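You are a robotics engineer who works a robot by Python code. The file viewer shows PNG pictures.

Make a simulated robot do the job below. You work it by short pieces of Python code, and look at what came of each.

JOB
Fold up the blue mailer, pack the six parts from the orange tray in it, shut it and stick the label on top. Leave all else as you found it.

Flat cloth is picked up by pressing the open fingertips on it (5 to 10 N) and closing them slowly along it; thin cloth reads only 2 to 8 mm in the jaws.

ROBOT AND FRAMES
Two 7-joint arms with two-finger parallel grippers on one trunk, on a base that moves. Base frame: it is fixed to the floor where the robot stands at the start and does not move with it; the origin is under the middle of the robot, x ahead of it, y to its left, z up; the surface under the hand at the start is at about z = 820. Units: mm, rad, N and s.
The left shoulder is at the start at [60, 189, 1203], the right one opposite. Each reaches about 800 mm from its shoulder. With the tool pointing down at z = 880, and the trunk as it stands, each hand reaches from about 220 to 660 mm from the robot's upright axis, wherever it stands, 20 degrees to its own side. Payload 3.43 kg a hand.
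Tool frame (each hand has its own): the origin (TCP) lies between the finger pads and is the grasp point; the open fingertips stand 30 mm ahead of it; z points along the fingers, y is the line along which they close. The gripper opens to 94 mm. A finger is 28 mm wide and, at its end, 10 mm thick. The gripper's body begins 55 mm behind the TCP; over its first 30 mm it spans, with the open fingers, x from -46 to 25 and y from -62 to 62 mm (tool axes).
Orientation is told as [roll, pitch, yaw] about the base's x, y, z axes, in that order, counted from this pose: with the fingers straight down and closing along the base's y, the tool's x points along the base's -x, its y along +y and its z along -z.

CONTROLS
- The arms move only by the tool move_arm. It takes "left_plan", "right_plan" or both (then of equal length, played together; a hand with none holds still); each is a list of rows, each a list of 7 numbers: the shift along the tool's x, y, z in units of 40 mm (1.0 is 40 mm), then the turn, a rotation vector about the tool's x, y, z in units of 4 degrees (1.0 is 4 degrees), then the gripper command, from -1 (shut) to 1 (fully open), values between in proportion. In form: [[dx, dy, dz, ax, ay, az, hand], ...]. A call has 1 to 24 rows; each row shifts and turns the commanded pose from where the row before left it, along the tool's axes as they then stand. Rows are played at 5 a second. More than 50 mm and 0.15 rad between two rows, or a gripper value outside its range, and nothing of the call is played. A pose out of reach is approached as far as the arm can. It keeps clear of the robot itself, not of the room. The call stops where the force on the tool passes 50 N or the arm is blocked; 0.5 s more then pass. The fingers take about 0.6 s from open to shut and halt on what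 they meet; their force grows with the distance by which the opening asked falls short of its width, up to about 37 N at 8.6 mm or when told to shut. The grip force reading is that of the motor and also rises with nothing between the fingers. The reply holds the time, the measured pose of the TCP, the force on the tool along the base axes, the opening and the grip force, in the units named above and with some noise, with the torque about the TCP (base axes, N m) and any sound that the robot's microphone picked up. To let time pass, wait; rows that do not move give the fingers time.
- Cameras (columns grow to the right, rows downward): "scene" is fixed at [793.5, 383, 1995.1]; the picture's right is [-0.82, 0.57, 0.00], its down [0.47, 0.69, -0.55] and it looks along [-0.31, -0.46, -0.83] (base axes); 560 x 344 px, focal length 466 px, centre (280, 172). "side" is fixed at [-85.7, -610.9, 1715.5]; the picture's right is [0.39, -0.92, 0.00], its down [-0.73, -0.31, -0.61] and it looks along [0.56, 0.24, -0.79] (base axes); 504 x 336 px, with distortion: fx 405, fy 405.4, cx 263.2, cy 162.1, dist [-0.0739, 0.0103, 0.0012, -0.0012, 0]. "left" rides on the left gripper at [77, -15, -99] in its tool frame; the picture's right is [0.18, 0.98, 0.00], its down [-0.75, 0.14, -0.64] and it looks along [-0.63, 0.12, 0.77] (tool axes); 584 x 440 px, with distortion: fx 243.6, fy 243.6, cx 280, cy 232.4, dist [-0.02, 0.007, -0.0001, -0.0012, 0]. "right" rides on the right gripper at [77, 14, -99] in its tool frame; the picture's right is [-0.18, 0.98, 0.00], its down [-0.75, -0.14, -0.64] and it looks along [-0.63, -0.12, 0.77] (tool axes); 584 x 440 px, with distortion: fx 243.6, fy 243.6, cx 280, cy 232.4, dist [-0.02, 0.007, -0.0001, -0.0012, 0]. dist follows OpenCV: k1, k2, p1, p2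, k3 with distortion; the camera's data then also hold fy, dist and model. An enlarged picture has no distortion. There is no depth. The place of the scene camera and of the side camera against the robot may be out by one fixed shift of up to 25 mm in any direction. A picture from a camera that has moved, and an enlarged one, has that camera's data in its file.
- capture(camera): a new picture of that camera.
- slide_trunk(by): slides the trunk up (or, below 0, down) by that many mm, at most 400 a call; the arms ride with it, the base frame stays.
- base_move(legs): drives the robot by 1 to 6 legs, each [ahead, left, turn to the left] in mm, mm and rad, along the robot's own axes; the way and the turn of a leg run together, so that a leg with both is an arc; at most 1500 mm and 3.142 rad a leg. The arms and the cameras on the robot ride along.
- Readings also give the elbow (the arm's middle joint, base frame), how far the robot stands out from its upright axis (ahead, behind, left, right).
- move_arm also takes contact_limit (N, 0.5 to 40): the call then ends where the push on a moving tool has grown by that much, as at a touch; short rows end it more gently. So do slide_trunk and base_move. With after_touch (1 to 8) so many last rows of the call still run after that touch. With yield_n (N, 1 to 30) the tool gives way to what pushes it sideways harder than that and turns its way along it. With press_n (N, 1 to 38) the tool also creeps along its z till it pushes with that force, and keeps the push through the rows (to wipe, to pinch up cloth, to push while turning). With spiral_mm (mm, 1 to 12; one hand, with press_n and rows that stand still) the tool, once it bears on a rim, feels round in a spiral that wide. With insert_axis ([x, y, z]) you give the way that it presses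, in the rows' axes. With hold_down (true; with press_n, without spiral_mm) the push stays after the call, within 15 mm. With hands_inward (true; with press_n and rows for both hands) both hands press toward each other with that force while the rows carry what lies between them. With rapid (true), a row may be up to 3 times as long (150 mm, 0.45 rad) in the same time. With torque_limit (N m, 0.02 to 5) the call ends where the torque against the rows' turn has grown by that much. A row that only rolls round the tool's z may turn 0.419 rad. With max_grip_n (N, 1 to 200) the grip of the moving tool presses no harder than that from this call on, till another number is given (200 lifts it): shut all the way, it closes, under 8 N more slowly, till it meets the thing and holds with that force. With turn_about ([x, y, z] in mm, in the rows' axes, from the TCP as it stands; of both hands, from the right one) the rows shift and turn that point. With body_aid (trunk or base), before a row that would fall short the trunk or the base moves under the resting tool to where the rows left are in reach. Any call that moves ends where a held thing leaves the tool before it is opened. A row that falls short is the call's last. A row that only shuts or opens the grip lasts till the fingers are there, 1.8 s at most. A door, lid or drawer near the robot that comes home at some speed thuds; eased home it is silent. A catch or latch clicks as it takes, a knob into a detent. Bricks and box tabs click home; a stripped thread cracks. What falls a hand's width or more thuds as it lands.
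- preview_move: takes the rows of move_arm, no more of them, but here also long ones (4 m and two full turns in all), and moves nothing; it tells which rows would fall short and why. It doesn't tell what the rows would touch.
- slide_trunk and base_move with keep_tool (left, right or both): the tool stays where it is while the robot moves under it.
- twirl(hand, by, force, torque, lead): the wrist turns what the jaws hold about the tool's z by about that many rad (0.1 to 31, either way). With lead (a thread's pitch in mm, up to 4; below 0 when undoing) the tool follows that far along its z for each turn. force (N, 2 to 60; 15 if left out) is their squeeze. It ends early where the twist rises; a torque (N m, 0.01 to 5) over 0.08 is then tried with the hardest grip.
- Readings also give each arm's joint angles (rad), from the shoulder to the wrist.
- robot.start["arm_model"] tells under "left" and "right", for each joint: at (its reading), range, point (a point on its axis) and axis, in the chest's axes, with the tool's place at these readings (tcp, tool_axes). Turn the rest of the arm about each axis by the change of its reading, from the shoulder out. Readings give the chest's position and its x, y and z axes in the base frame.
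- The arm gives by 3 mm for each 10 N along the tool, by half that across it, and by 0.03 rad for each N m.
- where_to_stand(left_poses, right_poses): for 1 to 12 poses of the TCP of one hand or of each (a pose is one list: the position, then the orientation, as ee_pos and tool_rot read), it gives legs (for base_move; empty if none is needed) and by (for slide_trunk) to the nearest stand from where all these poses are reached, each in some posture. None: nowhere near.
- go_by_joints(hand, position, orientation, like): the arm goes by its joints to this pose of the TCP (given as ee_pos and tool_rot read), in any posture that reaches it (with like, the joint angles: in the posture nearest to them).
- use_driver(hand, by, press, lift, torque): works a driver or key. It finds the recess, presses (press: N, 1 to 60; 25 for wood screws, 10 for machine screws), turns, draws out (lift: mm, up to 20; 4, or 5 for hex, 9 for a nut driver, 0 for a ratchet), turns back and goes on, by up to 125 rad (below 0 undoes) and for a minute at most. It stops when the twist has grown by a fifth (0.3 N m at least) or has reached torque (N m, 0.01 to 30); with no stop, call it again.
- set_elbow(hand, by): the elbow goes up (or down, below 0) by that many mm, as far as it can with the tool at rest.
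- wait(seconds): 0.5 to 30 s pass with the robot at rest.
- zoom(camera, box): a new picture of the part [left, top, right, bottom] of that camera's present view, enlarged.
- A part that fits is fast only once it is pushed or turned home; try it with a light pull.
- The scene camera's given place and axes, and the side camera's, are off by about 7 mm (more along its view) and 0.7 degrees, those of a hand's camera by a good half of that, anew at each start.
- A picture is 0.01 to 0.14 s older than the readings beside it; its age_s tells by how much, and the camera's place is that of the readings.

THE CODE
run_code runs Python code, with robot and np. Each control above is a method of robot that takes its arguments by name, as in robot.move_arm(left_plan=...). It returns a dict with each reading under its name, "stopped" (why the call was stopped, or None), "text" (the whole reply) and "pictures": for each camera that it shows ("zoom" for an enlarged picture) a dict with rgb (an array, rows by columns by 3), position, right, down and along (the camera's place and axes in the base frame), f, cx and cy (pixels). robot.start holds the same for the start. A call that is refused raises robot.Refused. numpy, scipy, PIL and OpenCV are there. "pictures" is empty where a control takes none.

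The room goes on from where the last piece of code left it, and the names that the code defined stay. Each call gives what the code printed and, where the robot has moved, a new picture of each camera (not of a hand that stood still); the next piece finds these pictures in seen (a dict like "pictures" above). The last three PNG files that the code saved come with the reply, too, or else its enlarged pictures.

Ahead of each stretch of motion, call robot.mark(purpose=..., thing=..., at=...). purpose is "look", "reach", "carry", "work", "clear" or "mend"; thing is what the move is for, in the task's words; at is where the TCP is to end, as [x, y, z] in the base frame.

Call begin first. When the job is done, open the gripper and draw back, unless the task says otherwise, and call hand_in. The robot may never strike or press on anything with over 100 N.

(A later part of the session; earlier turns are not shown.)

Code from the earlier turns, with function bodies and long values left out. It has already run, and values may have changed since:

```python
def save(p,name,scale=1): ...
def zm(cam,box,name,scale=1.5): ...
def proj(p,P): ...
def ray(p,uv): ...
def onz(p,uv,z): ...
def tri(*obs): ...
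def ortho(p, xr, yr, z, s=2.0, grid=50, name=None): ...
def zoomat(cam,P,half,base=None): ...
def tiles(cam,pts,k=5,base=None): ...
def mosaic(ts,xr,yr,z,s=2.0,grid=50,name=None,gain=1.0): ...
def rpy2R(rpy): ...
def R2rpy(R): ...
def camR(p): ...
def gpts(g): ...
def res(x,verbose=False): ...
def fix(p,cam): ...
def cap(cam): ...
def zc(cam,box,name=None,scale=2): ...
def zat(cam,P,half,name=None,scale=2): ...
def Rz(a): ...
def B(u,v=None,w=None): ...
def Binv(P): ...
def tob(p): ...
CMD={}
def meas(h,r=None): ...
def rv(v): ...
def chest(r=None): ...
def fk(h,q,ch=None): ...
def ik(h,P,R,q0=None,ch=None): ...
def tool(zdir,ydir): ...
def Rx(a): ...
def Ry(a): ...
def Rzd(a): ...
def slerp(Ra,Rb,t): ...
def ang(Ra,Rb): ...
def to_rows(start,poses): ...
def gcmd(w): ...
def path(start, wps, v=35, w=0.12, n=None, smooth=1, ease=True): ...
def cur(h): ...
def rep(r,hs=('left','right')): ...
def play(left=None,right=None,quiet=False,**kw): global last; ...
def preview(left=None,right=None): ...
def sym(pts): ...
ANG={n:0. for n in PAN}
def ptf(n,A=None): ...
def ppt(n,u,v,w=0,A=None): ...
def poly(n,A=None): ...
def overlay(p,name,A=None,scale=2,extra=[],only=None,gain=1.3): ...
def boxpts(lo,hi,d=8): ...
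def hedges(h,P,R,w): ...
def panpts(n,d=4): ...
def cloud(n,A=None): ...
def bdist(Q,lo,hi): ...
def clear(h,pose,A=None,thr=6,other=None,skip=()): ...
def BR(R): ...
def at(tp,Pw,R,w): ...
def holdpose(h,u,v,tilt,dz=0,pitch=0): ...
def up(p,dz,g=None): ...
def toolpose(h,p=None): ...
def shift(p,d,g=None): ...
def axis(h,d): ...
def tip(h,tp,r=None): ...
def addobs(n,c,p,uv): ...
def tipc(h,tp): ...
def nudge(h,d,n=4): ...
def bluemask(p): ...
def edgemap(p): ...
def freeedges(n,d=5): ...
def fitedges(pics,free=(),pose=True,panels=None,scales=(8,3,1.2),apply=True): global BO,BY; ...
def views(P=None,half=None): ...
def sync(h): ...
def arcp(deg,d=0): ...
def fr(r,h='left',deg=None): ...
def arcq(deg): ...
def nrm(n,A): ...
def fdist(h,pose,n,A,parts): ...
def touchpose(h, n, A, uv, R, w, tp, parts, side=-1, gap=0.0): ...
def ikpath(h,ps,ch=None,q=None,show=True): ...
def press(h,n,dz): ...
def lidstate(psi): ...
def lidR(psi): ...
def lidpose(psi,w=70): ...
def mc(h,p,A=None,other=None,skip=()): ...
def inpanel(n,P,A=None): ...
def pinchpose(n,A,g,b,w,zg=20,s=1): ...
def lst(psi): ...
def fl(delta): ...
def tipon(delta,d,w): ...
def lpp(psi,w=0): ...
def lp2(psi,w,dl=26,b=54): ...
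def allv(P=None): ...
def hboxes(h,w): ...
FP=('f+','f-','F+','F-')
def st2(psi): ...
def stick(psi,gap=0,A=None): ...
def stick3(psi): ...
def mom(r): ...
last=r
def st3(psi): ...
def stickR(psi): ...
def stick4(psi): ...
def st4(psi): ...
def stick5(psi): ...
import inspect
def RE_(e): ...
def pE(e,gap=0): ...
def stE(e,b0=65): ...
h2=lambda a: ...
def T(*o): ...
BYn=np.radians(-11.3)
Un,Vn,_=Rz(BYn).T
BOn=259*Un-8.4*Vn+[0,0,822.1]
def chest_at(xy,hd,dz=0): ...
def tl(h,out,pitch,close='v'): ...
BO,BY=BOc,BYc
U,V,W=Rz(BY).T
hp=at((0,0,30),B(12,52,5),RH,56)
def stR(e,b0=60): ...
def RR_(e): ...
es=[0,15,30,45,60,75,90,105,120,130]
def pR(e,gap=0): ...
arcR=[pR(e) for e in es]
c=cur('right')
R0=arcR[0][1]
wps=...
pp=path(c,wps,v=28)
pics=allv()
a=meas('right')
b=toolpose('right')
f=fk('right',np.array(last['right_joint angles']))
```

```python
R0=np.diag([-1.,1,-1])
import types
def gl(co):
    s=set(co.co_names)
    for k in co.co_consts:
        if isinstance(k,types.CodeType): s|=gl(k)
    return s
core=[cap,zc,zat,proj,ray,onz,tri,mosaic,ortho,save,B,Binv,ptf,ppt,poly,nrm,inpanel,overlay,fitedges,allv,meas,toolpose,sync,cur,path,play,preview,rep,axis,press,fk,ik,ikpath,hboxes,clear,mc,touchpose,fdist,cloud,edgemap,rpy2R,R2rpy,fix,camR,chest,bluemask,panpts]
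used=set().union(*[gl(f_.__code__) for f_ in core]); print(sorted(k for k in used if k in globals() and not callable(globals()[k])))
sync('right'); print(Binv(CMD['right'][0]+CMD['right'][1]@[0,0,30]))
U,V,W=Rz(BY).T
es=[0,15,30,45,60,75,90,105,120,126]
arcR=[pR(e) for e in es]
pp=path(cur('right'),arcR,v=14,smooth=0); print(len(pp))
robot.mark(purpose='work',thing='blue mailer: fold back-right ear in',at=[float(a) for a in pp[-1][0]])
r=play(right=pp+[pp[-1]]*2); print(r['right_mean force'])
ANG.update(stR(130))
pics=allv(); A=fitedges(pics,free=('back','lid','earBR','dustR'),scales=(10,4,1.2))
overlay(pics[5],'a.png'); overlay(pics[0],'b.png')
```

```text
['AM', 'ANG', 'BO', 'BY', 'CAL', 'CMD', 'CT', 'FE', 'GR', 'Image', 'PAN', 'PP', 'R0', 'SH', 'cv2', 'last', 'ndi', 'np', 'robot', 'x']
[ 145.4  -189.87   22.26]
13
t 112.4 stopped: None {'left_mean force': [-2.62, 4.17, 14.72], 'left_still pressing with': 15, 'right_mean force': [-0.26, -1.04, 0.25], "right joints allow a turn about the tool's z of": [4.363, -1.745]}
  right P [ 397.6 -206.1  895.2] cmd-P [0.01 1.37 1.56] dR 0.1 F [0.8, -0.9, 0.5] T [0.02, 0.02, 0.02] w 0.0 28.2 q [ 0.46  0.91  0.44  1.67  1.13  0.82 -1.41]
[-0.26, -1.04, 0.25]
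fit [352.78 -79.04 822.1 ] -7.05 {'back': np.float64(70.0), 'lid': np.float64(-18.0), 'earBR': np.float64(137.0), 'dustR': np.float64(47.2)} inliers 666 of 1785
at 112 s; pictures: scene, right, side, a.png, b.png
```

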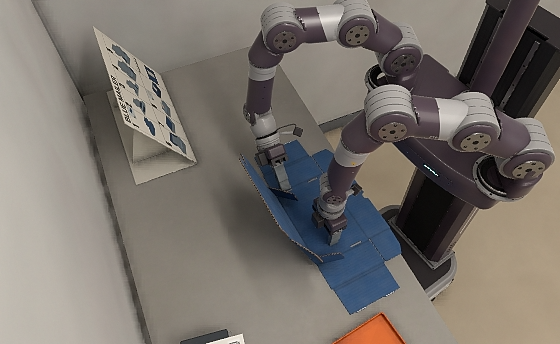

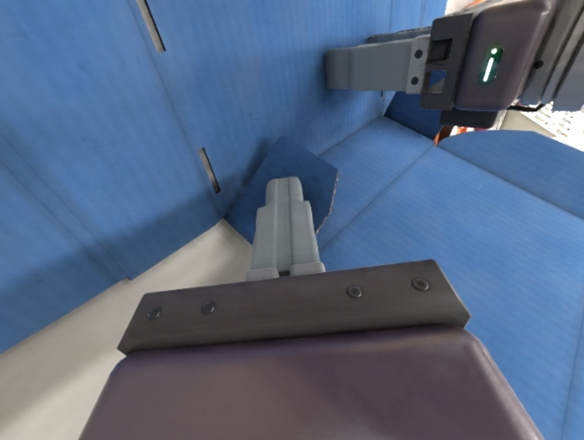

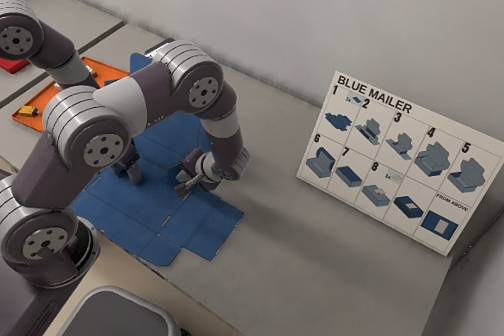

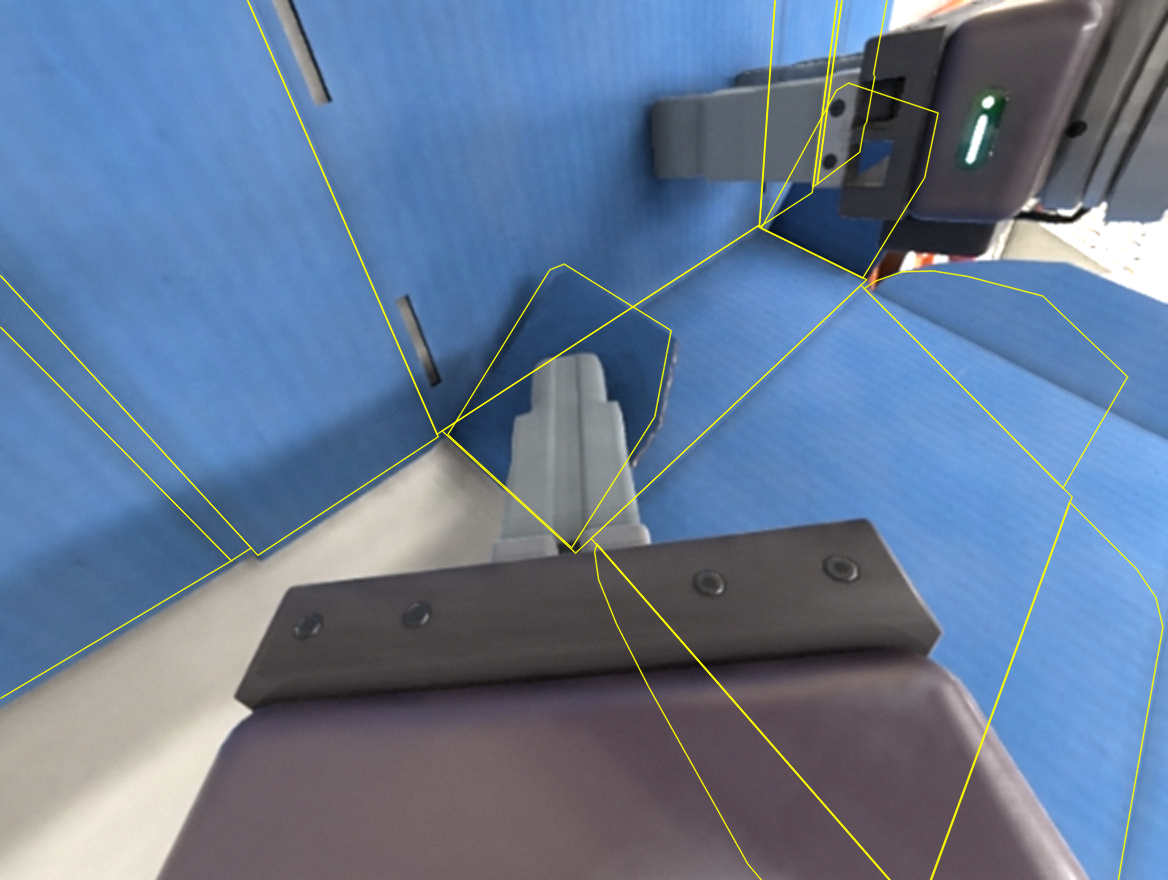

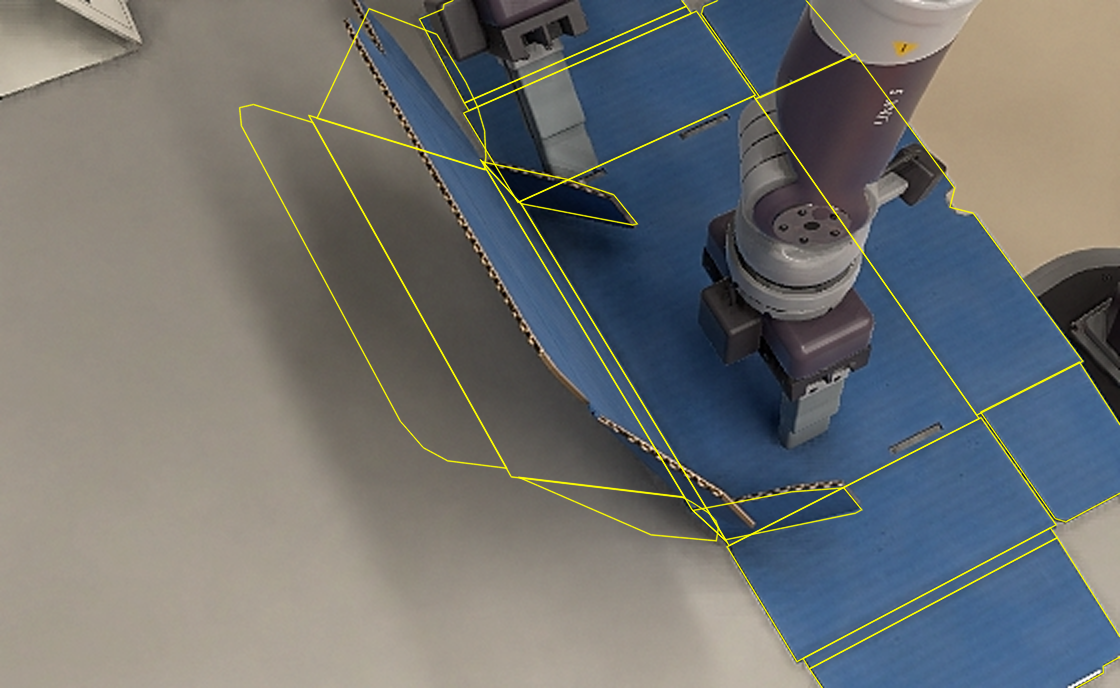

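```python
ANG.update(back=62,lid=1,dustR=0,earBR=69)
bk=[pR(e) for e in (115,100,88,75,62)]
pp=path(cur('right'),bk,v=14,smooth=0)
RF=Rz(BYn)@tool((0.58,0.5,-0.64),(0,1,0))
o1=shift(bk[-1],-45*V+35*W-20*U)
o2=(np.array([300.,-290,935]),RF,gcmd(1))
pp+=path(pp[-1],[o1,o2],v=30)
print([mc('right',p) for p in pp[5:]]); ikpath('right',[o1,o2])
robot.mark(purpose='clear',thing='blue mailer: back-right ear',at=[float(a) for a in o2[0]])
r=play(right=pp)
pics=allv(); A=fitedges(pics,free=('back','lid','earBR','earBL','dustR','dustL'),scales=(5,2.5,1.2))
overlay(pics[5],'a.png'); overlay(pics[0],'b.png')
```

```text
['f+/earBR 7', 'f+/earBR 16', 'f+/earBR 31', '-', '-', '-', '-', '-', '-', '-', '-']
   [  41. -224.  100.] [ 0.73  0.96  0.23  1.71  0.8   0.93 -1.33] 0.0
   [ -26. -216.  113.] [ 1.05  0.39  1.06  1.88  1.73  0.89 -2.88] 0.0
t 116.7 stopped: None {'left_still pressing with': 15, "right joints allow a turn about the tool's z of": [6.109, -0.524]}
  right P [ 300.5 -290.   935.7] cmd-P [-0.5  0.  -0.7] dR 0.6 F [-0.1, -0.3, -0.4] T [0.0, 0.02, 0.02] w 0.0 28.7 q [ 1.04  0.38  1.06  1.89  1.75  0.89 -2.89]
fit [352.64 -79.33 822.1 ] -7.06 {'back': np.float64(64.5), 'lid': np.float64(1.0), 'earBR': np.float64(69.6), 'earBL': np.float64(67.7), 'dustR': np.float64(-1.2), 'dustL': np.float64(27.5)} inliers 855 of 1833
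at 117 s; pictures: scene, right, side, a.png, b.png
```

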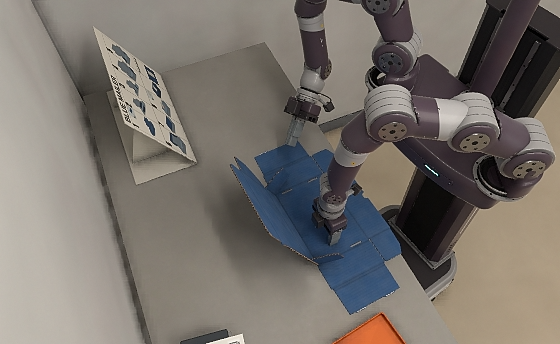

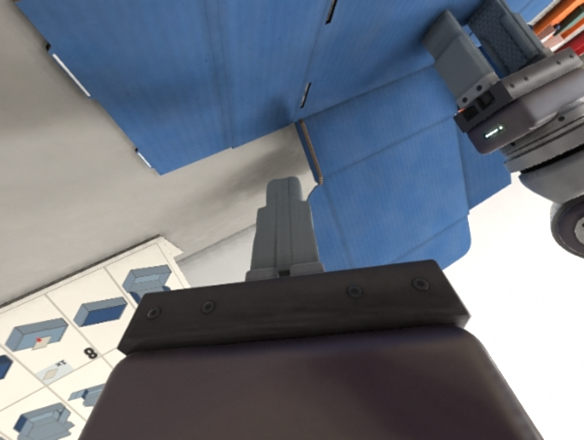

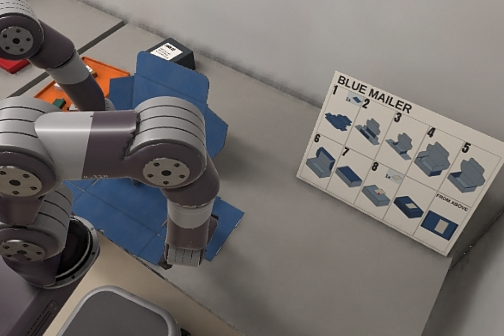

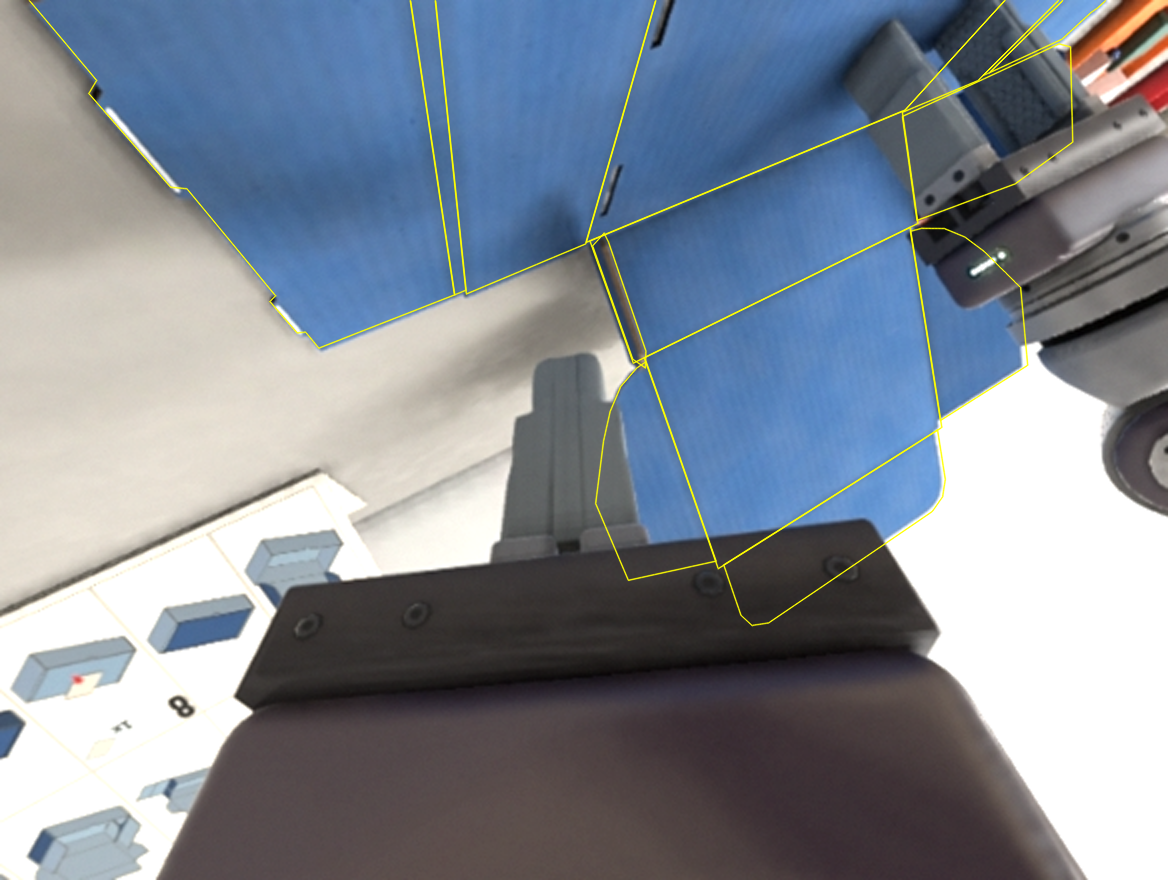

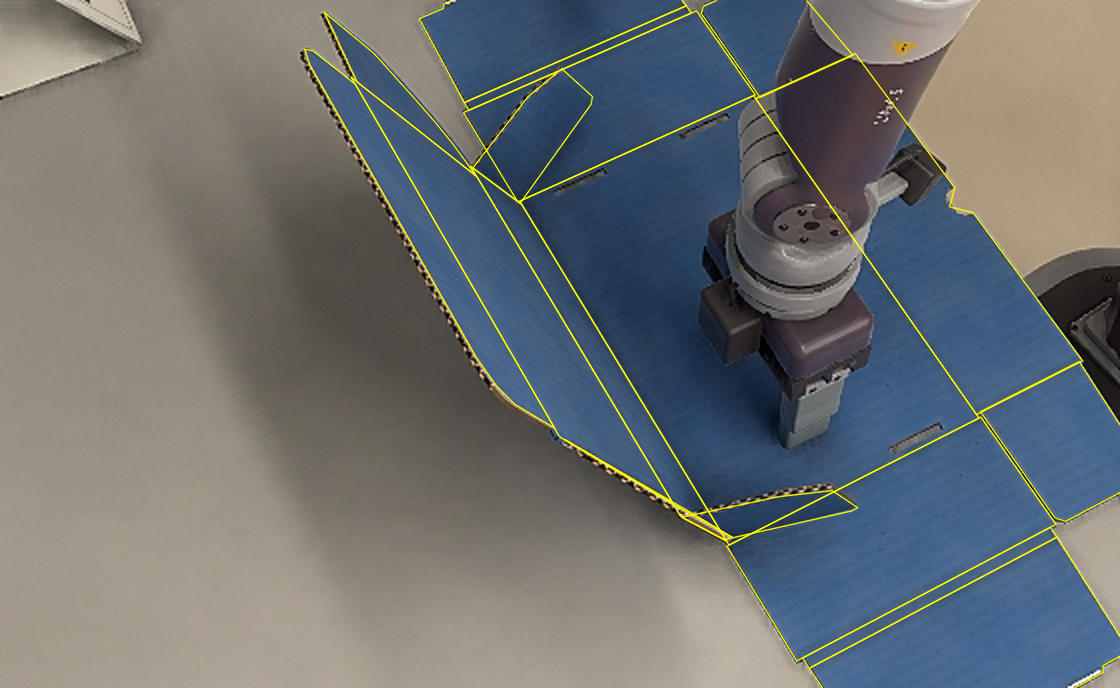

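```python
BOc,BYc=BO.copy(),BY
BO,BY=BOn.copy(),BYn
RF1=BR(tool((0.60,0.42,-0.68),(0,1,0)))
keys={'R front start':('right',at((0,0,25),B(-135,-55,-25),RF,0)),
'R front start1':('right',at((0,0,25),B(-135,-55,-25),RF1,0)),
'R front end':('right',at((0,0,25),B(-40,-70,50),tl('right',30,25),0)),
'R earF start':('right',at((0,0,25),B(-125,-178,18),tl('right',45,15),0)),
'R earF end':('right',at((0,0,25),B(-58,-92,50),tl('right',45,5),0)),
'R flap start':('right',at((0,0,25),B(-68,-180,-22),RF,0)),
'R flap end':('right',at((0,0,25),B(-50,-110,60),tl('right',45,15),0)),
'L drag0':('left',at((0,0,30),B(12+102,53,0),tl('left',0,0),56)),
'R roll0':('right',at((0,0,25),B(0,-200,100),tl('right',30,0),60)),}
for D in (455,480):
    ch_=chest_at((BOn-D*Un)[:2],BYn); print('D',D)
    for k,(h,p) in keys.items():
        q,e=ik(h,p[0],p[1],None,ch_); pts=fk(h,q,ch_)[2]
        print('  %-14s'%k,q.round(2),round(e,1),'wrist(rob)',((pts[5]-(BOn-D*Un)*[1,1,0])@Rz(BYn)).round(0),'elbow',((pts[3]-(BOn-D*Un)*[1,1,0])@Rz(BYn)).round(0))
BO,BY=BOc,BYc
```

```text
D 455
  R front start  [-0.13  0.48  1.63  1.27  2.59  0.93 -2.75] 32.0 wrist(rob) [ 221. -168.  966.] elbow [ 249. -165. 1238.]
  R front start1 [-0.28  0.44  1.63  1.32  2.83  0.93 -2.77] 27.8 wrist(rob) [ 212. -145.  973.] elbow [ 242. -137. 1244.]
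  R front end    [-0.02  0.55  0.92  1.7   2.24  0.68 -2.35] 0.0 wrist(rob) [ 331. -185. 1053.] elbow [ 303. -186. 1324.]
  R earF start   [ 0.58  0.85  0.76  1.66  1.36  0.78 -2.11] 0.0 wrist(rob) [ 288. -341.  997.] elbow [ 289. -342. 1270.]
  R earF end     [ 0.2   0.82  0.62  1.64  1.39  0.8  -1.6 ] 0.0 wrist(rob) [ 383. -255. 1034.] elbow [ 331. -244. 1302.]
  R flap start   [ 0.5   0.71  1.36  1.21  2.03  0.93 -2.8 ] 0.0 wrist(rob) [ 253. -295.  948.] elbow [ 257. -297. 1220.]
  R flap end     [ 0.27  0.76  0.69  1.66  1.52  0.82 -1.88] 0.0 wrist(rob) [ 363. -273. 1039.] elbow [ 319. -261. 1308.]
  L drag0        [-0.26  1.42 -0.09  1.07  0.    0.74  0.26] 0.0 wrist(rob) [ 569.   53. 1057.] elbow [ 369.  106. 1234.]
  R roll0        [ 0.31  0.74  0.46  1.49  0.75  0.78 -0.94] 0.0 wrist(rob) [ 455. -315. 1121.] elbow [ 313. -270. 1350.]
D 480
  R front start  [-0.12  0.5   1.63  1.19  2.58  0.93 -2.74] 22.3 wrist(rob) [ 235. -168.  960.] elbow [ 250. -167. 1232.]
  R front start1 [-0.24  0.47  1.63  1.24  2.8   0.93 -2.77] 17.8 wrist(rob) [ 226. -148.  966.] elbow [ 245. -143. 1238.]
  R front end    [-0.02  0.6   0.85  1.65  2.17  0.64 -2.27] 0.0 wrist(rob) [ 356. -185. 1053.] elbow [ 310. -186. 1322.]
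  R earF start   [ 0.54  0.88  0.72  1.61  1.35  0.8  -2.02] 0.0 wrist(rob) [ 313. -341.  997.] elbow [ 299. -332. 1269.]
  R earF end     [ 0.18  0.86  0.57  1.56  1.33  0.81 -1.5 ] 0.0 wrist(rob) [ 408. -255. 1034.] elbow [ 336. -241. 1297.]
  R flap start   [ 0.45  0.8   1.19  1.28  2.07  0.93 -2.78] 0.0 wrist(rob) [ 278. -295.  948.] elbow [ 278. -296. 1220.]
  R flap end     [ 0.25  0.8   0.64  1.59  1.47  0.82 -1.78] 0.0 wrist(rob) [ 388. -273. 1039.] elbow [ 326. -257. 1304.]
  L drag0        [-0.25  1.54 -0.14  0.87  0.    0.87  0.25] 0.0 wrist(rob) [ 594.   53. 1057.] elbow [ 371.  110. 1204.]
  R roll0        [ 0.29  0.8   0.44  1.39  0.71  0.83 -0.86] 0.0 wrist(rob) [ 480. -315. 1121.] elbow [ 322. -268. 1338.]
at 117 s; pictures: none, as the robot has not moved
```

```python
BO,BY=BOn.copy(),BYn
for D,dz in ((480,0),(490,0),(480,60),(480,-60)):
    ch_=chest_at((BOn-D*Un)[:2],BYn,dz); print('D',D,dz)
    for z in ((0.58,0.5,-0.64),(0.54,0.48,-0.69),(0.58,0.38,-0.72)):
        Rt=BR(tool(z,(0,1,0))); p=at((-14,0,10),B(-157,-98,-6),Rt,0)
        q,e=ik('right',p[0],p[1],None,ch_); pts=fk('right',q,ch_)[2]
        print('  ',z,q.round(2),round(e,1),'wrist(rob)',((pts[5]-(BOn-D*Un)*[1,1,0])@Rz(BYn)).round(0),'elbow',((pts[3]-(BOn-D*Un)*[1,1,0])@Rz(BYn)).round(0))
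    for k in ('L drag0','R roll0'):
        h,p=keys[k]; q,e=ik(h,p[0],p[1],None,ch_); print('  ',k,q.round(2),round(e,1))
BO,BY=BOc,BYc
```

```text
D 480 0
   (0.58, 0.5, -0.64) [ 0.14  0.5   1.63  1.26  2.35  0.93 -2.82] 27.3 wrist(rob) [ 217. -212.  961.] elbow [ 249. -217. 1232.]
   (0.54, 0.48, -0.69) [ 0.1   0.48  1.63  1.29  2.42  0.93 -2.8 ] 16.0 wrist(rob) [ 214. -204.  966.] elbow [ 250. -208. 1236.]
   (0.58, 0.38, -0.72) [-0.06  0.44  1.63  1.35  2.69  0.93 -2.85] 18.7 wrist(rob) [ 209. -180.  974.] elbow [ 249. -178. 1244.]
   L drag0 [-0.25  1.54 -0.14  0.87  0.    0.87  0.25] 0.0
   R roll0 [ 0.29  0.8   0.44  1.39  0.71  0.83 -0.86] 0.0
D 490 0
   (0.58, 0.5, -0.64) [ 0.13  0.51  1.63  1.23  2.37  0.93 -2.81] 24.0 wrist(rob) [ 224. -210.  960.] elbow [ 250. -213. 1231.]
   (0.54, 0.48, -0.69) [ 0.09  0.49  1.63  1.26  2.43  0.93 -2.79] 12.5 wrist(rob) [ 220. -203.  964.] elbow [ 250. -206. 1235.]
   (0.58, 0.38, -0.72) [-0.06  0.45  1.63  1.32  2.69  0.93 -2.84] 14.8 wrist(rob) [ 214. -180.  972.] elbow [ 249. -178. 1242.]
   L drag0 [-0.24  1.62 -0.21  0.8   0.    0.93  0.25] 1.1
   R roll0 [ 0.28  0.82  0.42  1.34  0.69  0.85 -0.83] 0.0
D 480 60
   (0.58, 0.5, -0.64) [ 0.15  0.83  1.63  0.92  2.34  0.93 -2.81] 26.6 wrist(rob) [ 217. -213.  957.] elbow [ 247. -218. 1228.]
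   (0.54, 0.48, -0.69) [ 0.1   0.81  1.63  0.97  2.41  0.93 -2.8 ] 15.8 wrist(rob) [ 214. -205.  963.] elbow [ 249. -209. 1234.]
   (0.58, 0.38, -0.72) [-0.05  0.77  1.63  1.03  2.68  0.93 -2.85] 19.5 wrist(rob) [ 210. -181.  972.] elbow [ 251. -180. 1242.]
   L drag0 [-0.25  1.81 -0.21  0.61  0.    0.93  0.25] 0.6
   R roll0 [ 0.29  0.97  0.42  1.31  0.76  0.76 -0.94] 0.0
D 480 -60
   (0.58, 0.5, -0.64) [ 0.13  0.18  1.63  1.55  2.37  0.93 -2.8 ] 21.0 wrist(rob) [ 209. -208.  961.] elbow [ 231. -211. 1233.]
   (0.54, 0.48, -0.69) [ 0.09  0.17  1.63  1.57  2.43  0.93 -2.78] 9.2 wrist(rob) [ 206. -202.  963.] elbow [ 231. -205. 1234.]
   (0.58, 0.38, -0.72) [-0.07  0.12  1.63  1.63  2.7   0.93 -2.83] 10.4 wrist(rob) [ 199. -179.  970.] elbow [ 228. -178. 1242.]
   L drag0 [-0.25  1.37 -0.13  1.    0.    0.9   0.25] 0.0
   R roll0 [ 0.29  0.64  0.44  1.42  0.65  0.91 -0.77] 0.0
at 117 s; pictures: none, as the robot has not moved
```

```python
BO,BY=BOn.copy(),BYn
RF2=BR(tool((0.66,0.38,-0.65),(0,1,0)))
seq={'front start':at((-14,0,10),B(-157,-90,-6),RF2,0),'front end':at((0,0,25),B(-40,-75,50),tl('right',30,30),0),
 'earF start':keys['R earF start'][1],'earF end':keys['R earF end'][1],'flap start':keys['R flap start'][1],'flap end':keys['R flap end'][1],
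 'hold':at((0,0,30),B(12,-55,0),tl('right',15,20),56),'roll0':keys['R roll0'][1],'roll1':at((0,0,25),B(0,-120,40),tl('right',0,0),10)}
for D in (470,490):
    ch_=chest_at((BOn-D*Un)[:2],BYn); print('D',D); q=np.array([0.3,0.5,1.2,1.5,-0.8,-0.9,0.3])
    for k,p in seq.items():
        q,e=ik('right',p[0],p[1],q,ch_); pts=fk('right',q,ch_)[2]
        print('  %-12s'%k,q.round(2),round(e,1),'wrist(rob)',((pts[5]-(BOn-D*Un)*[1,1,0])@Rz(BYn)).round(0),'elbow',((pts[3]-(BOn-D*Un)*[1,1,0])@Rz(BYn)).round(0))
BO,BY=BOc,BYc
```

```text
D 470
  front start  [-0.17  0.73  1.53  1.4  -0.28 -1.35  0.18] 0.0 wrist(rob) [ 161. -172.  946.] elbow [ 263. -155. 1198.]
  front end    [ 0.    0.52  1.02  1.61 -0.86 -0.73  0.71] 0.0 wrist(rob) [ 330. -190. 1045.] elbow [ 297. -190. 1315.]
  earF start   [ 0.55  0.84  0.78  1.6  -1.8  -0.8   1.1 ] 0.0 wrist(rob) [ 303. -341.  997.] elbow [ 292. -334. 1270.]
  earF end     [ 0.19  0.84  0.6   1.58 -1.79 -0.81  1.61] 0.0 wrist(rob) [ 398. -255. 1034.] elbow [ 333. -242. 1299.]
  flap start   [ 0.47  0.84  1.13  1.36 -1.05 -0.96  0.29] 0.0 wrist(rob) [ 268. -295.  948.] elbow [ 282. -303. 1220.]
  flap end     [ 0.25  0.75  0.72  1.58 -1.67 -0.82  1.34] 0.0 wrist(rob) [ 378. -273. 1039.] elbow [ 319. -257. 1305.]
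  hold         [-0.21  0.59  1.11  1.15 -1.09 -0.21  1.28] 0.0 wrist(rob) [ 404. -116. 1035.] elbow [ 295. -139. 1284.]
  roll0        [ 0.29  0.66  0.68  1.26 -2.45 -0.85  2.3 ] 0.0 wrist(rob) [ 470. -315. 1121.] elbow [ 307. -265. 1334.]
  roll1        [-0.13  1.15 -0.21  1.91 -2.83 -0.27  2.97] 18.4 wrist(rob) [ 461. -138. 1090.] elbow [ 349. -152. 1339.]
D 490
  front start  [-0.14  0.72  1.48  1.39 -0.3  -1.3   0.18] 0.0 wrist(rob) [ 181. -172.  946.] elbow [ 269. -160. 1204.]
  front end    [ 0.    0.56  0.96  1.57 -0.9  -0.69  0.77] 0.0 wrist(rob) [ 350. -190. 1045.] elbow [ 303. -190. 1313.]
  earF start   [ 0.52  0.87  0.74  1.56 -1.81 -0.81  1.17] 0.0 wrist(rob) [ 323. -341.  997.] elbow [ 300. -328. 1269.]
  earF end     [ 0.18  0.88  0.56  1.53 -1.83 -0.82  1.69] 0.0 wrist(rob) [ 418. -255. 1034.] elbow [ 338. -240. 1294.]
  flap start   [ 0.43  0.85  1.1   1.32 -1.06 -0.93  0.36] 0.0 wrist(rob) [ 288. -295.  948.] elbow [ 289. -296. 1220.]
  flap end     [ 0.24  0.78  0.69  1.52 -1.71 -0.83  1.42] 0.0 wrist(rob) [ 398. -273. 1039.] elbow [ 324. -254. 1301.]
  hold         [-0.2   0.68  0.99  1.15 -1.23 -0.2   1.41] 0.0 wrist(rob) [ 424. -116. 1035.] elbow [ 308. -139. 1281.]
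  roll0        [ 0.28  0.74  0.6   1.21 -2.47 -0.88  2.34] 0.0 wrist(rob) [ 490. -315. 1121.] elbow [ 317. -265. 1326.]
  roll1        [-0.12  1.17 -0.21  1.83 -2.83 -0.32  2.96] 21.9 wrist(rob) [ 479. -141. 1089.] elbow [ 353. -155. 1331.]
at 117 s; pictures: none, as the robot has not moved
```

```python
sync('left'); c=cur('left')
loc=Binv(c[0]); dy=BYn-BY
tgt=(BOn+Rz(BYn)@loc, Rz(dy)@c[1], c[2]); tgt[0][2]=c[0][2]
pp=path(c,[tgt],n=10,smooth=0); preview(left=pp)
robot.mark(purpose='work',thing='blue mailer: draw it over the table edge',at=[float(a) for a in tgt[0]])
r=play(left=pp+[pp[-1]],press_n=12,insert_axis=axis('left',[0,0,-1]),hold_down=True)
BO,BY=BOn.copy(),BYn
pics=allv(); A=fitedges(pics,free=('back','lid'),scales=(20,8,3,1.2))
overlay(pics[5],'a.png'); overlay(pics[0],'b.png'); print(Binv(meas('left')[0]))
```

```text
every row is in reach
t 119.2 stopped: stopped in row 11 (left hand): the force on the tool passed its limit at 61 N (the readings are from after the stop); the commanded pose is now the measured one {"left joints allow a turn about the tool's z of": [3.491, -5.236], 'stops so far': '1, the hardest at 61 N', 'stopped in row 11 (left hand)': 'the force on the tool passed its limit at 61 N (the readings are from after the stop); the commanded pose is now the measured one'}
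  left P [285.9 -13.6 852. ] cmd-P [-10.85   4.56   0.74] dR 0.4 F [-0.6, -0.1, 0.9] T [0.0, -0.01, 0.0] w 55.5 0.0 q [-0.73  0.88  0.34  1.98  0.04 -0.07  0.5 ]
fit [259.86 -72.27 822.1 ] -5.6 {'back': np.float64(95.2), 'lid': np.float64(-61.2)} inliers 257 of 1773
[20.2  60.93 29.9 ]
at 119 s; hardest force stop 61 N; pictures: scene, left, side, a.png, b.png
```

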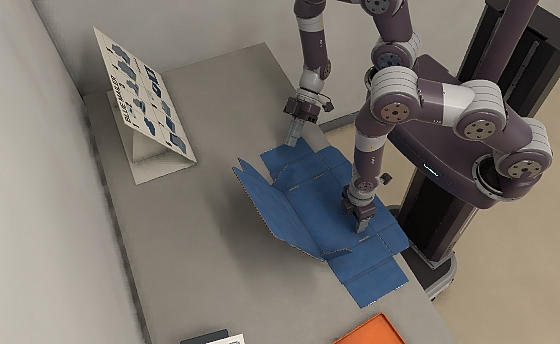

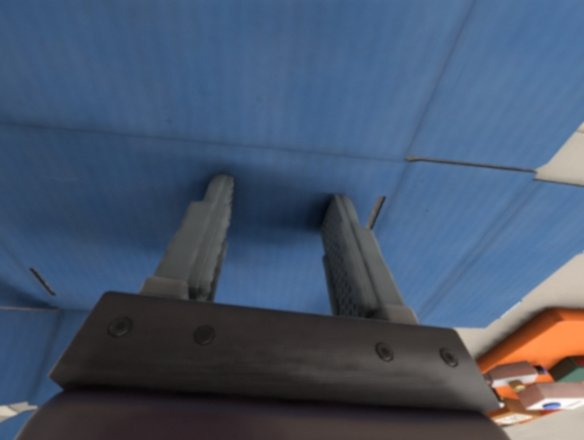

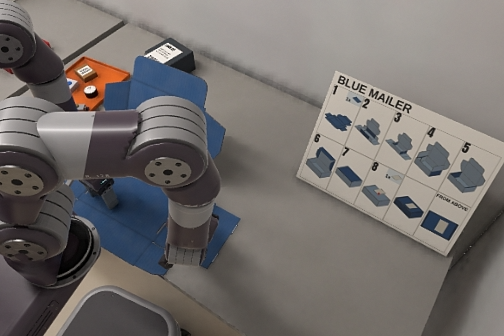

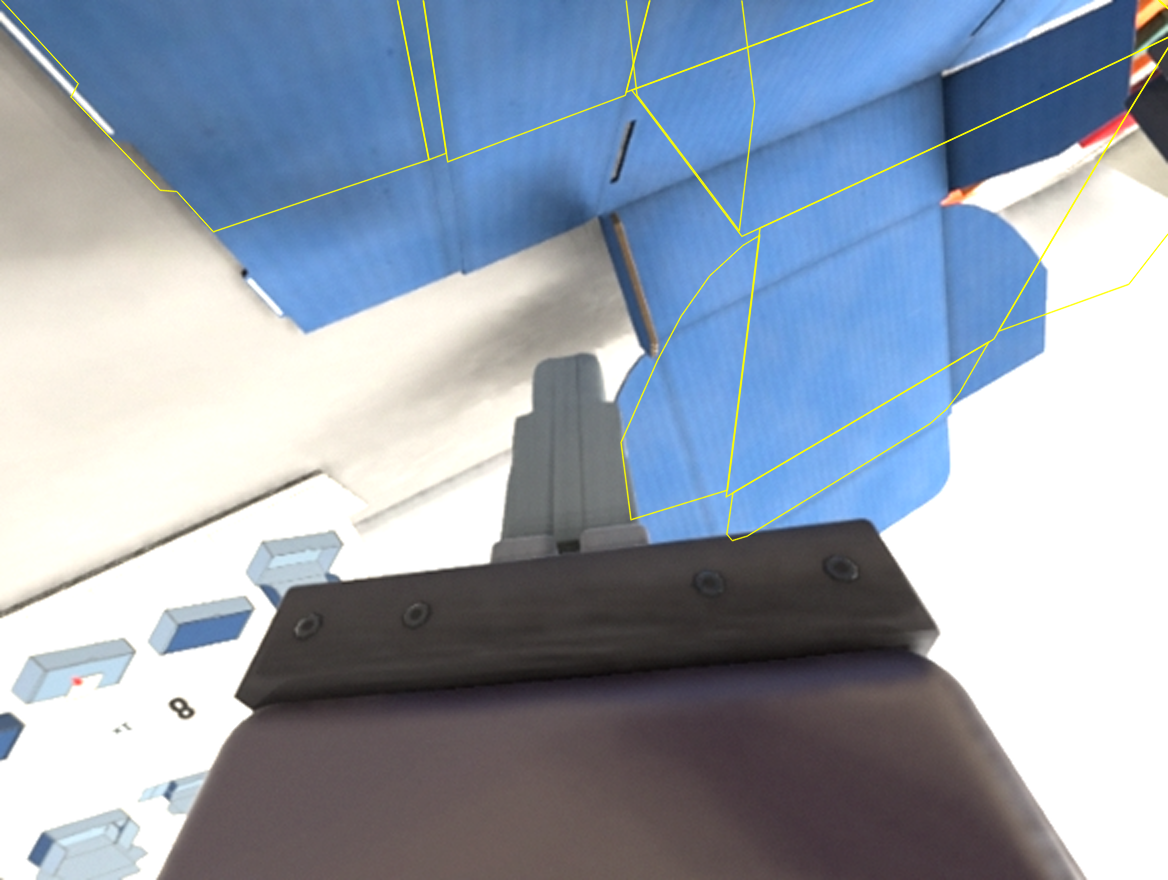

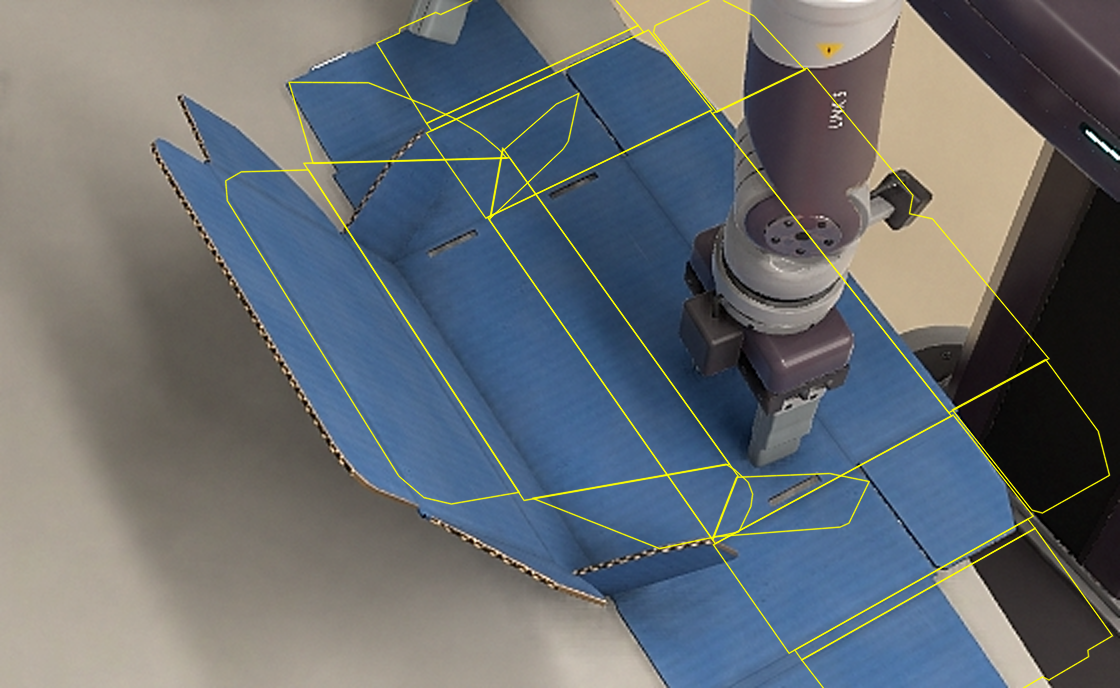

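```python
BO=np.array([335.,-75,822.1]); BY=np.radians(-9); ANG.update(back=64,lid=1)
A=fitedges(pics,free=(),scales=(20,8,3,1.2)); A=fitedges(pics,free=('back','lid'),scales=(3,1.2))
overlay(pics[4],'a.png'); overlay(pics[0],'b.png'); print(Binv(meas('left')[0]), Binv(toolpose('left')[0]), 'edge u', 214-Un@BO)
print(last['text'])
```

```text
fit [327.04 -78.66 822.1 ] -5.72 {} inliers 727 of 1709
fit [326.94 -78.13 822.1 ] -5.69 {'back': np.float64(56.7), 'lid': np.float64(9.7)} inliers 803 of 1720
[-47.23  60.15  29.9 ] [-48.61  59.06  32.16] edge u -121.91337473379599
time_s: 119.2
left_ee_pos: [285.9, -13.6, 852.0]
left_tool_rot: [0.002, -0.003, -0.191]
left_force: [-0.6, -0.1, 0.9]
left_ft_torque: [0.0, -0.01, 0.0]
left_gripper_width: 55.5
left_grasp_force: 0.0
left_joint angles: [-0.731, 0.878, 0.34, 1.984, 0.04, -0.065, 0.501]
left_elbow: [271.9, -0.3, 1330.7]
right_ee_pos: [300.0, -291.2, 935.8]
right_tool_rot: [0.516, -0.734, -0.194]
right_force: [0.8, 0.6, 0.2]
right_ft_torque: [0.01, 0.02, 0.01]
right_gripper_width: 0.0
right_grasp_force: 28.1
right_joint angles: [1.044, 0.379, 1.061, 1.89, 1.751, 0.888, -2.889]
right_elbow: [171.6, -378.9, 1344.6]
left joints allow a turn about the tool's z of: [3.491, -5.236]
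trunk travel left (down, up): [-780.0, 210.0]
robot x, y, heading: [-0.7, -0.9, 0.004]
stands out: [356.0, 230.0, 280.0, 455.0]
chest position: [1.3, -2.0, 1206.0]
chest axes: [[1.0, 0.0, -0.0011], [0.0, 1.0, 0.0016], [0.0011, -0.0016, 1.0]]
stops so far: 1, the hardest at 61 N
stopped in row 11 (left hand): the force on the tool passed its limit at 61 N (the readings are from after the stop); the commanded pose is now the measured one
at 119 s; pictures: a.png, b.png
```

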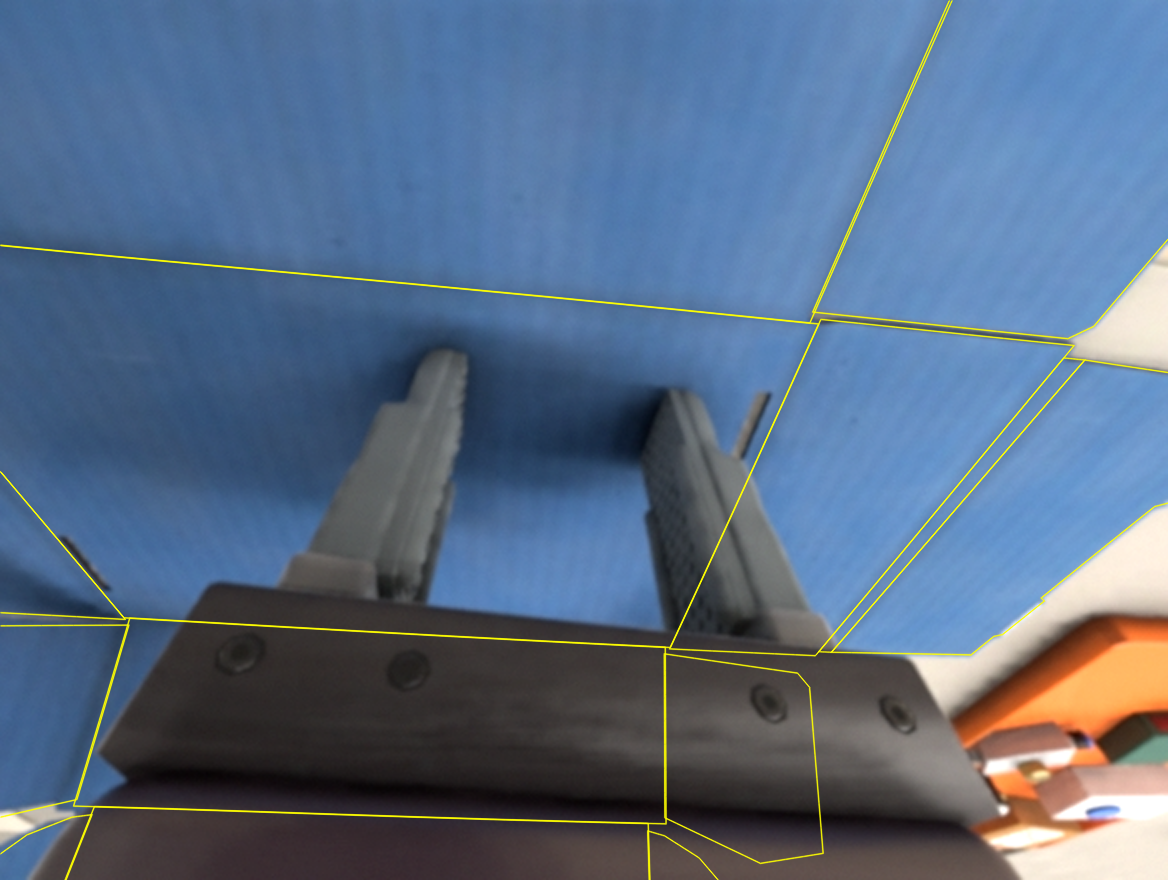

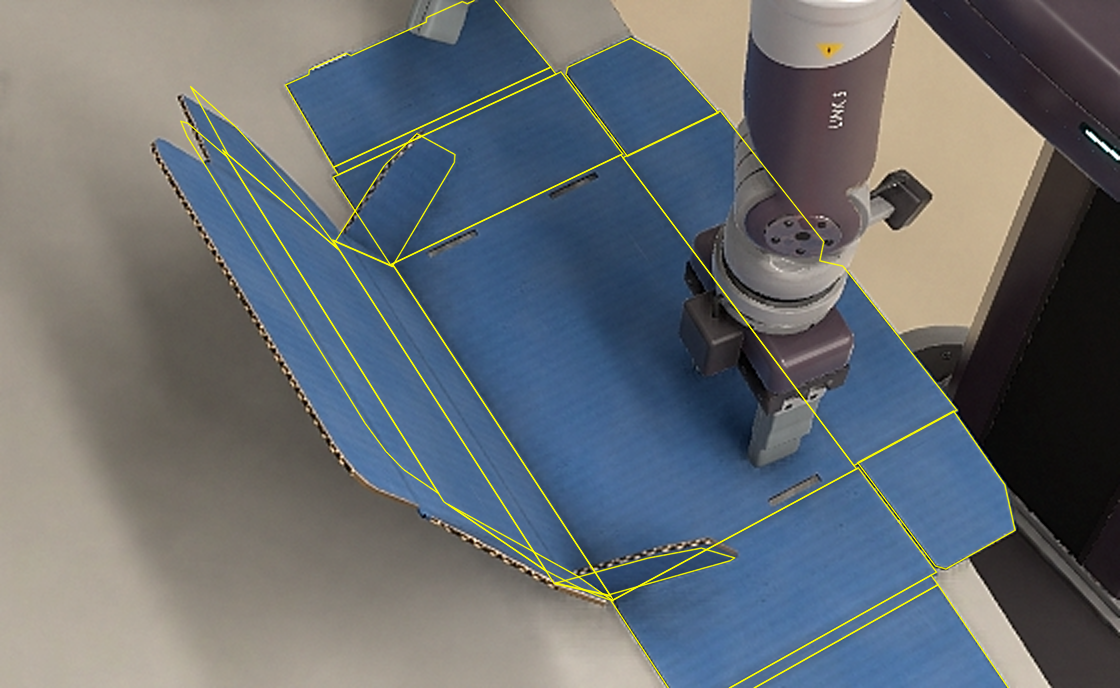

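```python
ANG.update(back=59.5,lid=1.5); A=fitedges(pics,free=('back','lid'),scales=(2,1.2)); U,V,W=Rz(BY).T
sync('left'); c=cur('left'); RH=BR(tool((0,0,-1),(0,1,0)))
hp=at((0,0,30),B(45,45,5),RH,56)
pp=path(c,[up(shift(c,10*U),10),up(shift(hp,-10*U),6),hp],v=25)
print([mc('left',p,skip=('floor',)) for p in pp], clear('left',hp,thr=25))
robot.mark(purpose='mend',thing='blue mailer: set fingertips on its floor again',at=[float(a) for a in hp[0]])
r=play(left=pp)
r=play(left=[up(hp,-2*i) for i in range(1,7)],contact_limit=6)
r=robot.wait(seconds=0.5); last=r; print(r['left_mean force'] if 'left_mean force' in r else r['left_force'], r['left_ee_pos'])
```

```text
fit [326.88 -78.3  822.1 ] -5.71 {'back': np.float64(60.7), 'lid': np.float64(0.4)} inliers 903 of 1710
['f-/table 8', 'f-/table 12', 'f+/table 12', 'f+/table 12', 'f+/table 11', 'f+/table 6'] {'f+/floor': 5.7, 'f-/floor': 5.7, 'f+/back': 23.3, 'f-/back': 23.3, 'f+/table': 6.5, 'f-/table': 6.5}
t 121.5 stopped: None {"left joints allow a turn about the tool's z of": [3.491, -2.443], 'stops so far': '1, the hardest at 61 N'}
  left P [376.4 -35.4 858.1] cmd-P [-0.27 -2.6  -1.  ] dR 0.3 F [-0.3, 0.3, -0.7] T [0.03, 0.0, -0.02] w 55.5 0.1 q [-0.62  0.99  0.2   1.74  0.01  0.2   0.51]
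t 123.0 stopped: stopped in row 5 (left hand): the force on the tool changed by as much as was asked; the commanded pose now lies on the row's line, as far along as the tool got {"left joints allow a turn about the tool's z of": [3.491, -2.443], 'stops so far': '1, the hardest at 61 N', 'stopped in row 5 (left hand)': "the force on the tool changed by as much as was asked; the commanded pose now lies on the row's line, as far along as the tool got"}
  left P [375.5 -34.9 853.8] cmd-P [ 0.63 -3.1  -8.7 ] dR 0.1 F [0.3, 0.0, -0.4] T [-0.01, 0.01, -0.01] w 55.5 0.0 q [-0.61  1.01  0.2   1.72  0.    0.21  0.51]
[-0.05, 0.31, 1.05] [376.4, -36.1, 853.1]
at 124 s; pictures: scene, left, side
```

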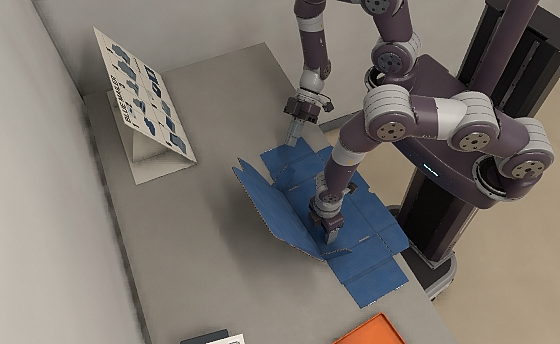

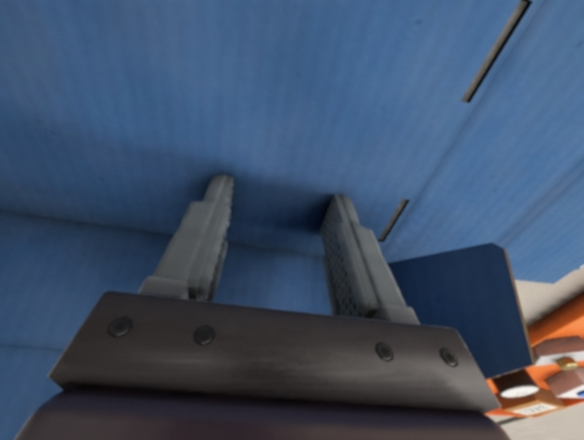

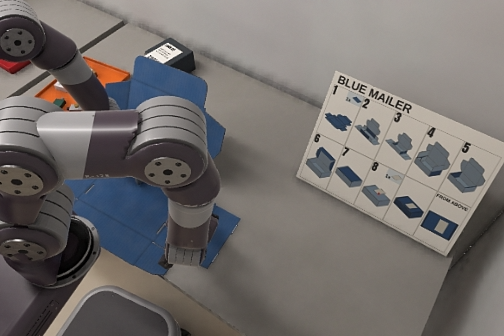

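```python
c=cur('left'); c=up(c,-3)
robot.mark(purpose='work',thing='blue mailer: draw it over the table edge',at=[float(a) for a in c[0]-80*Un])
r=play(left=[c,c]+[shift(c,-6*i*Un) for i in range(1,5)]+[shift(c,-24*Un)]*2); print(r['left_mean force'])
b0=BO.copy(); pics=allv(); BO=BO-12*Un; A=fitedges(pics,free=(),scales=(20,8,3,1.2)); print(BO-b0, Binv(meas('left')[0]))
overlay(pics[4],'a.png')
```

```text
t 125.2 stopped: None {'left_mean force': [3.46, 0.5, 7.75], 'right_mean force': [-0.25, 0.47, 0.46], "left joints allow a turn about the tool's z of": [3.491, -2.443], 'stops so far': '1, the hardest at 61 N'}
  left P [354.8 -32.1 853.4] cmd-P [-2.83  1.9  -2.6 ] dR 0.2 F [3.2, 0.1, 7.5] T [0.06, 0.0, -0.04] w 55.6 0.4 q [-0.64  0.97  0.23  1.79 -0.02  0.14  0.56]
[3.46, 0.5, 7.75]
fit [321.77 -78.86 822.1 ] -5.31 {} inliers 753 of 1795
[-5.1  -0.56  0.  ] [28.56 49.61 31.3 ]
at 125 s; pictures: scene, left, side, a.png
```

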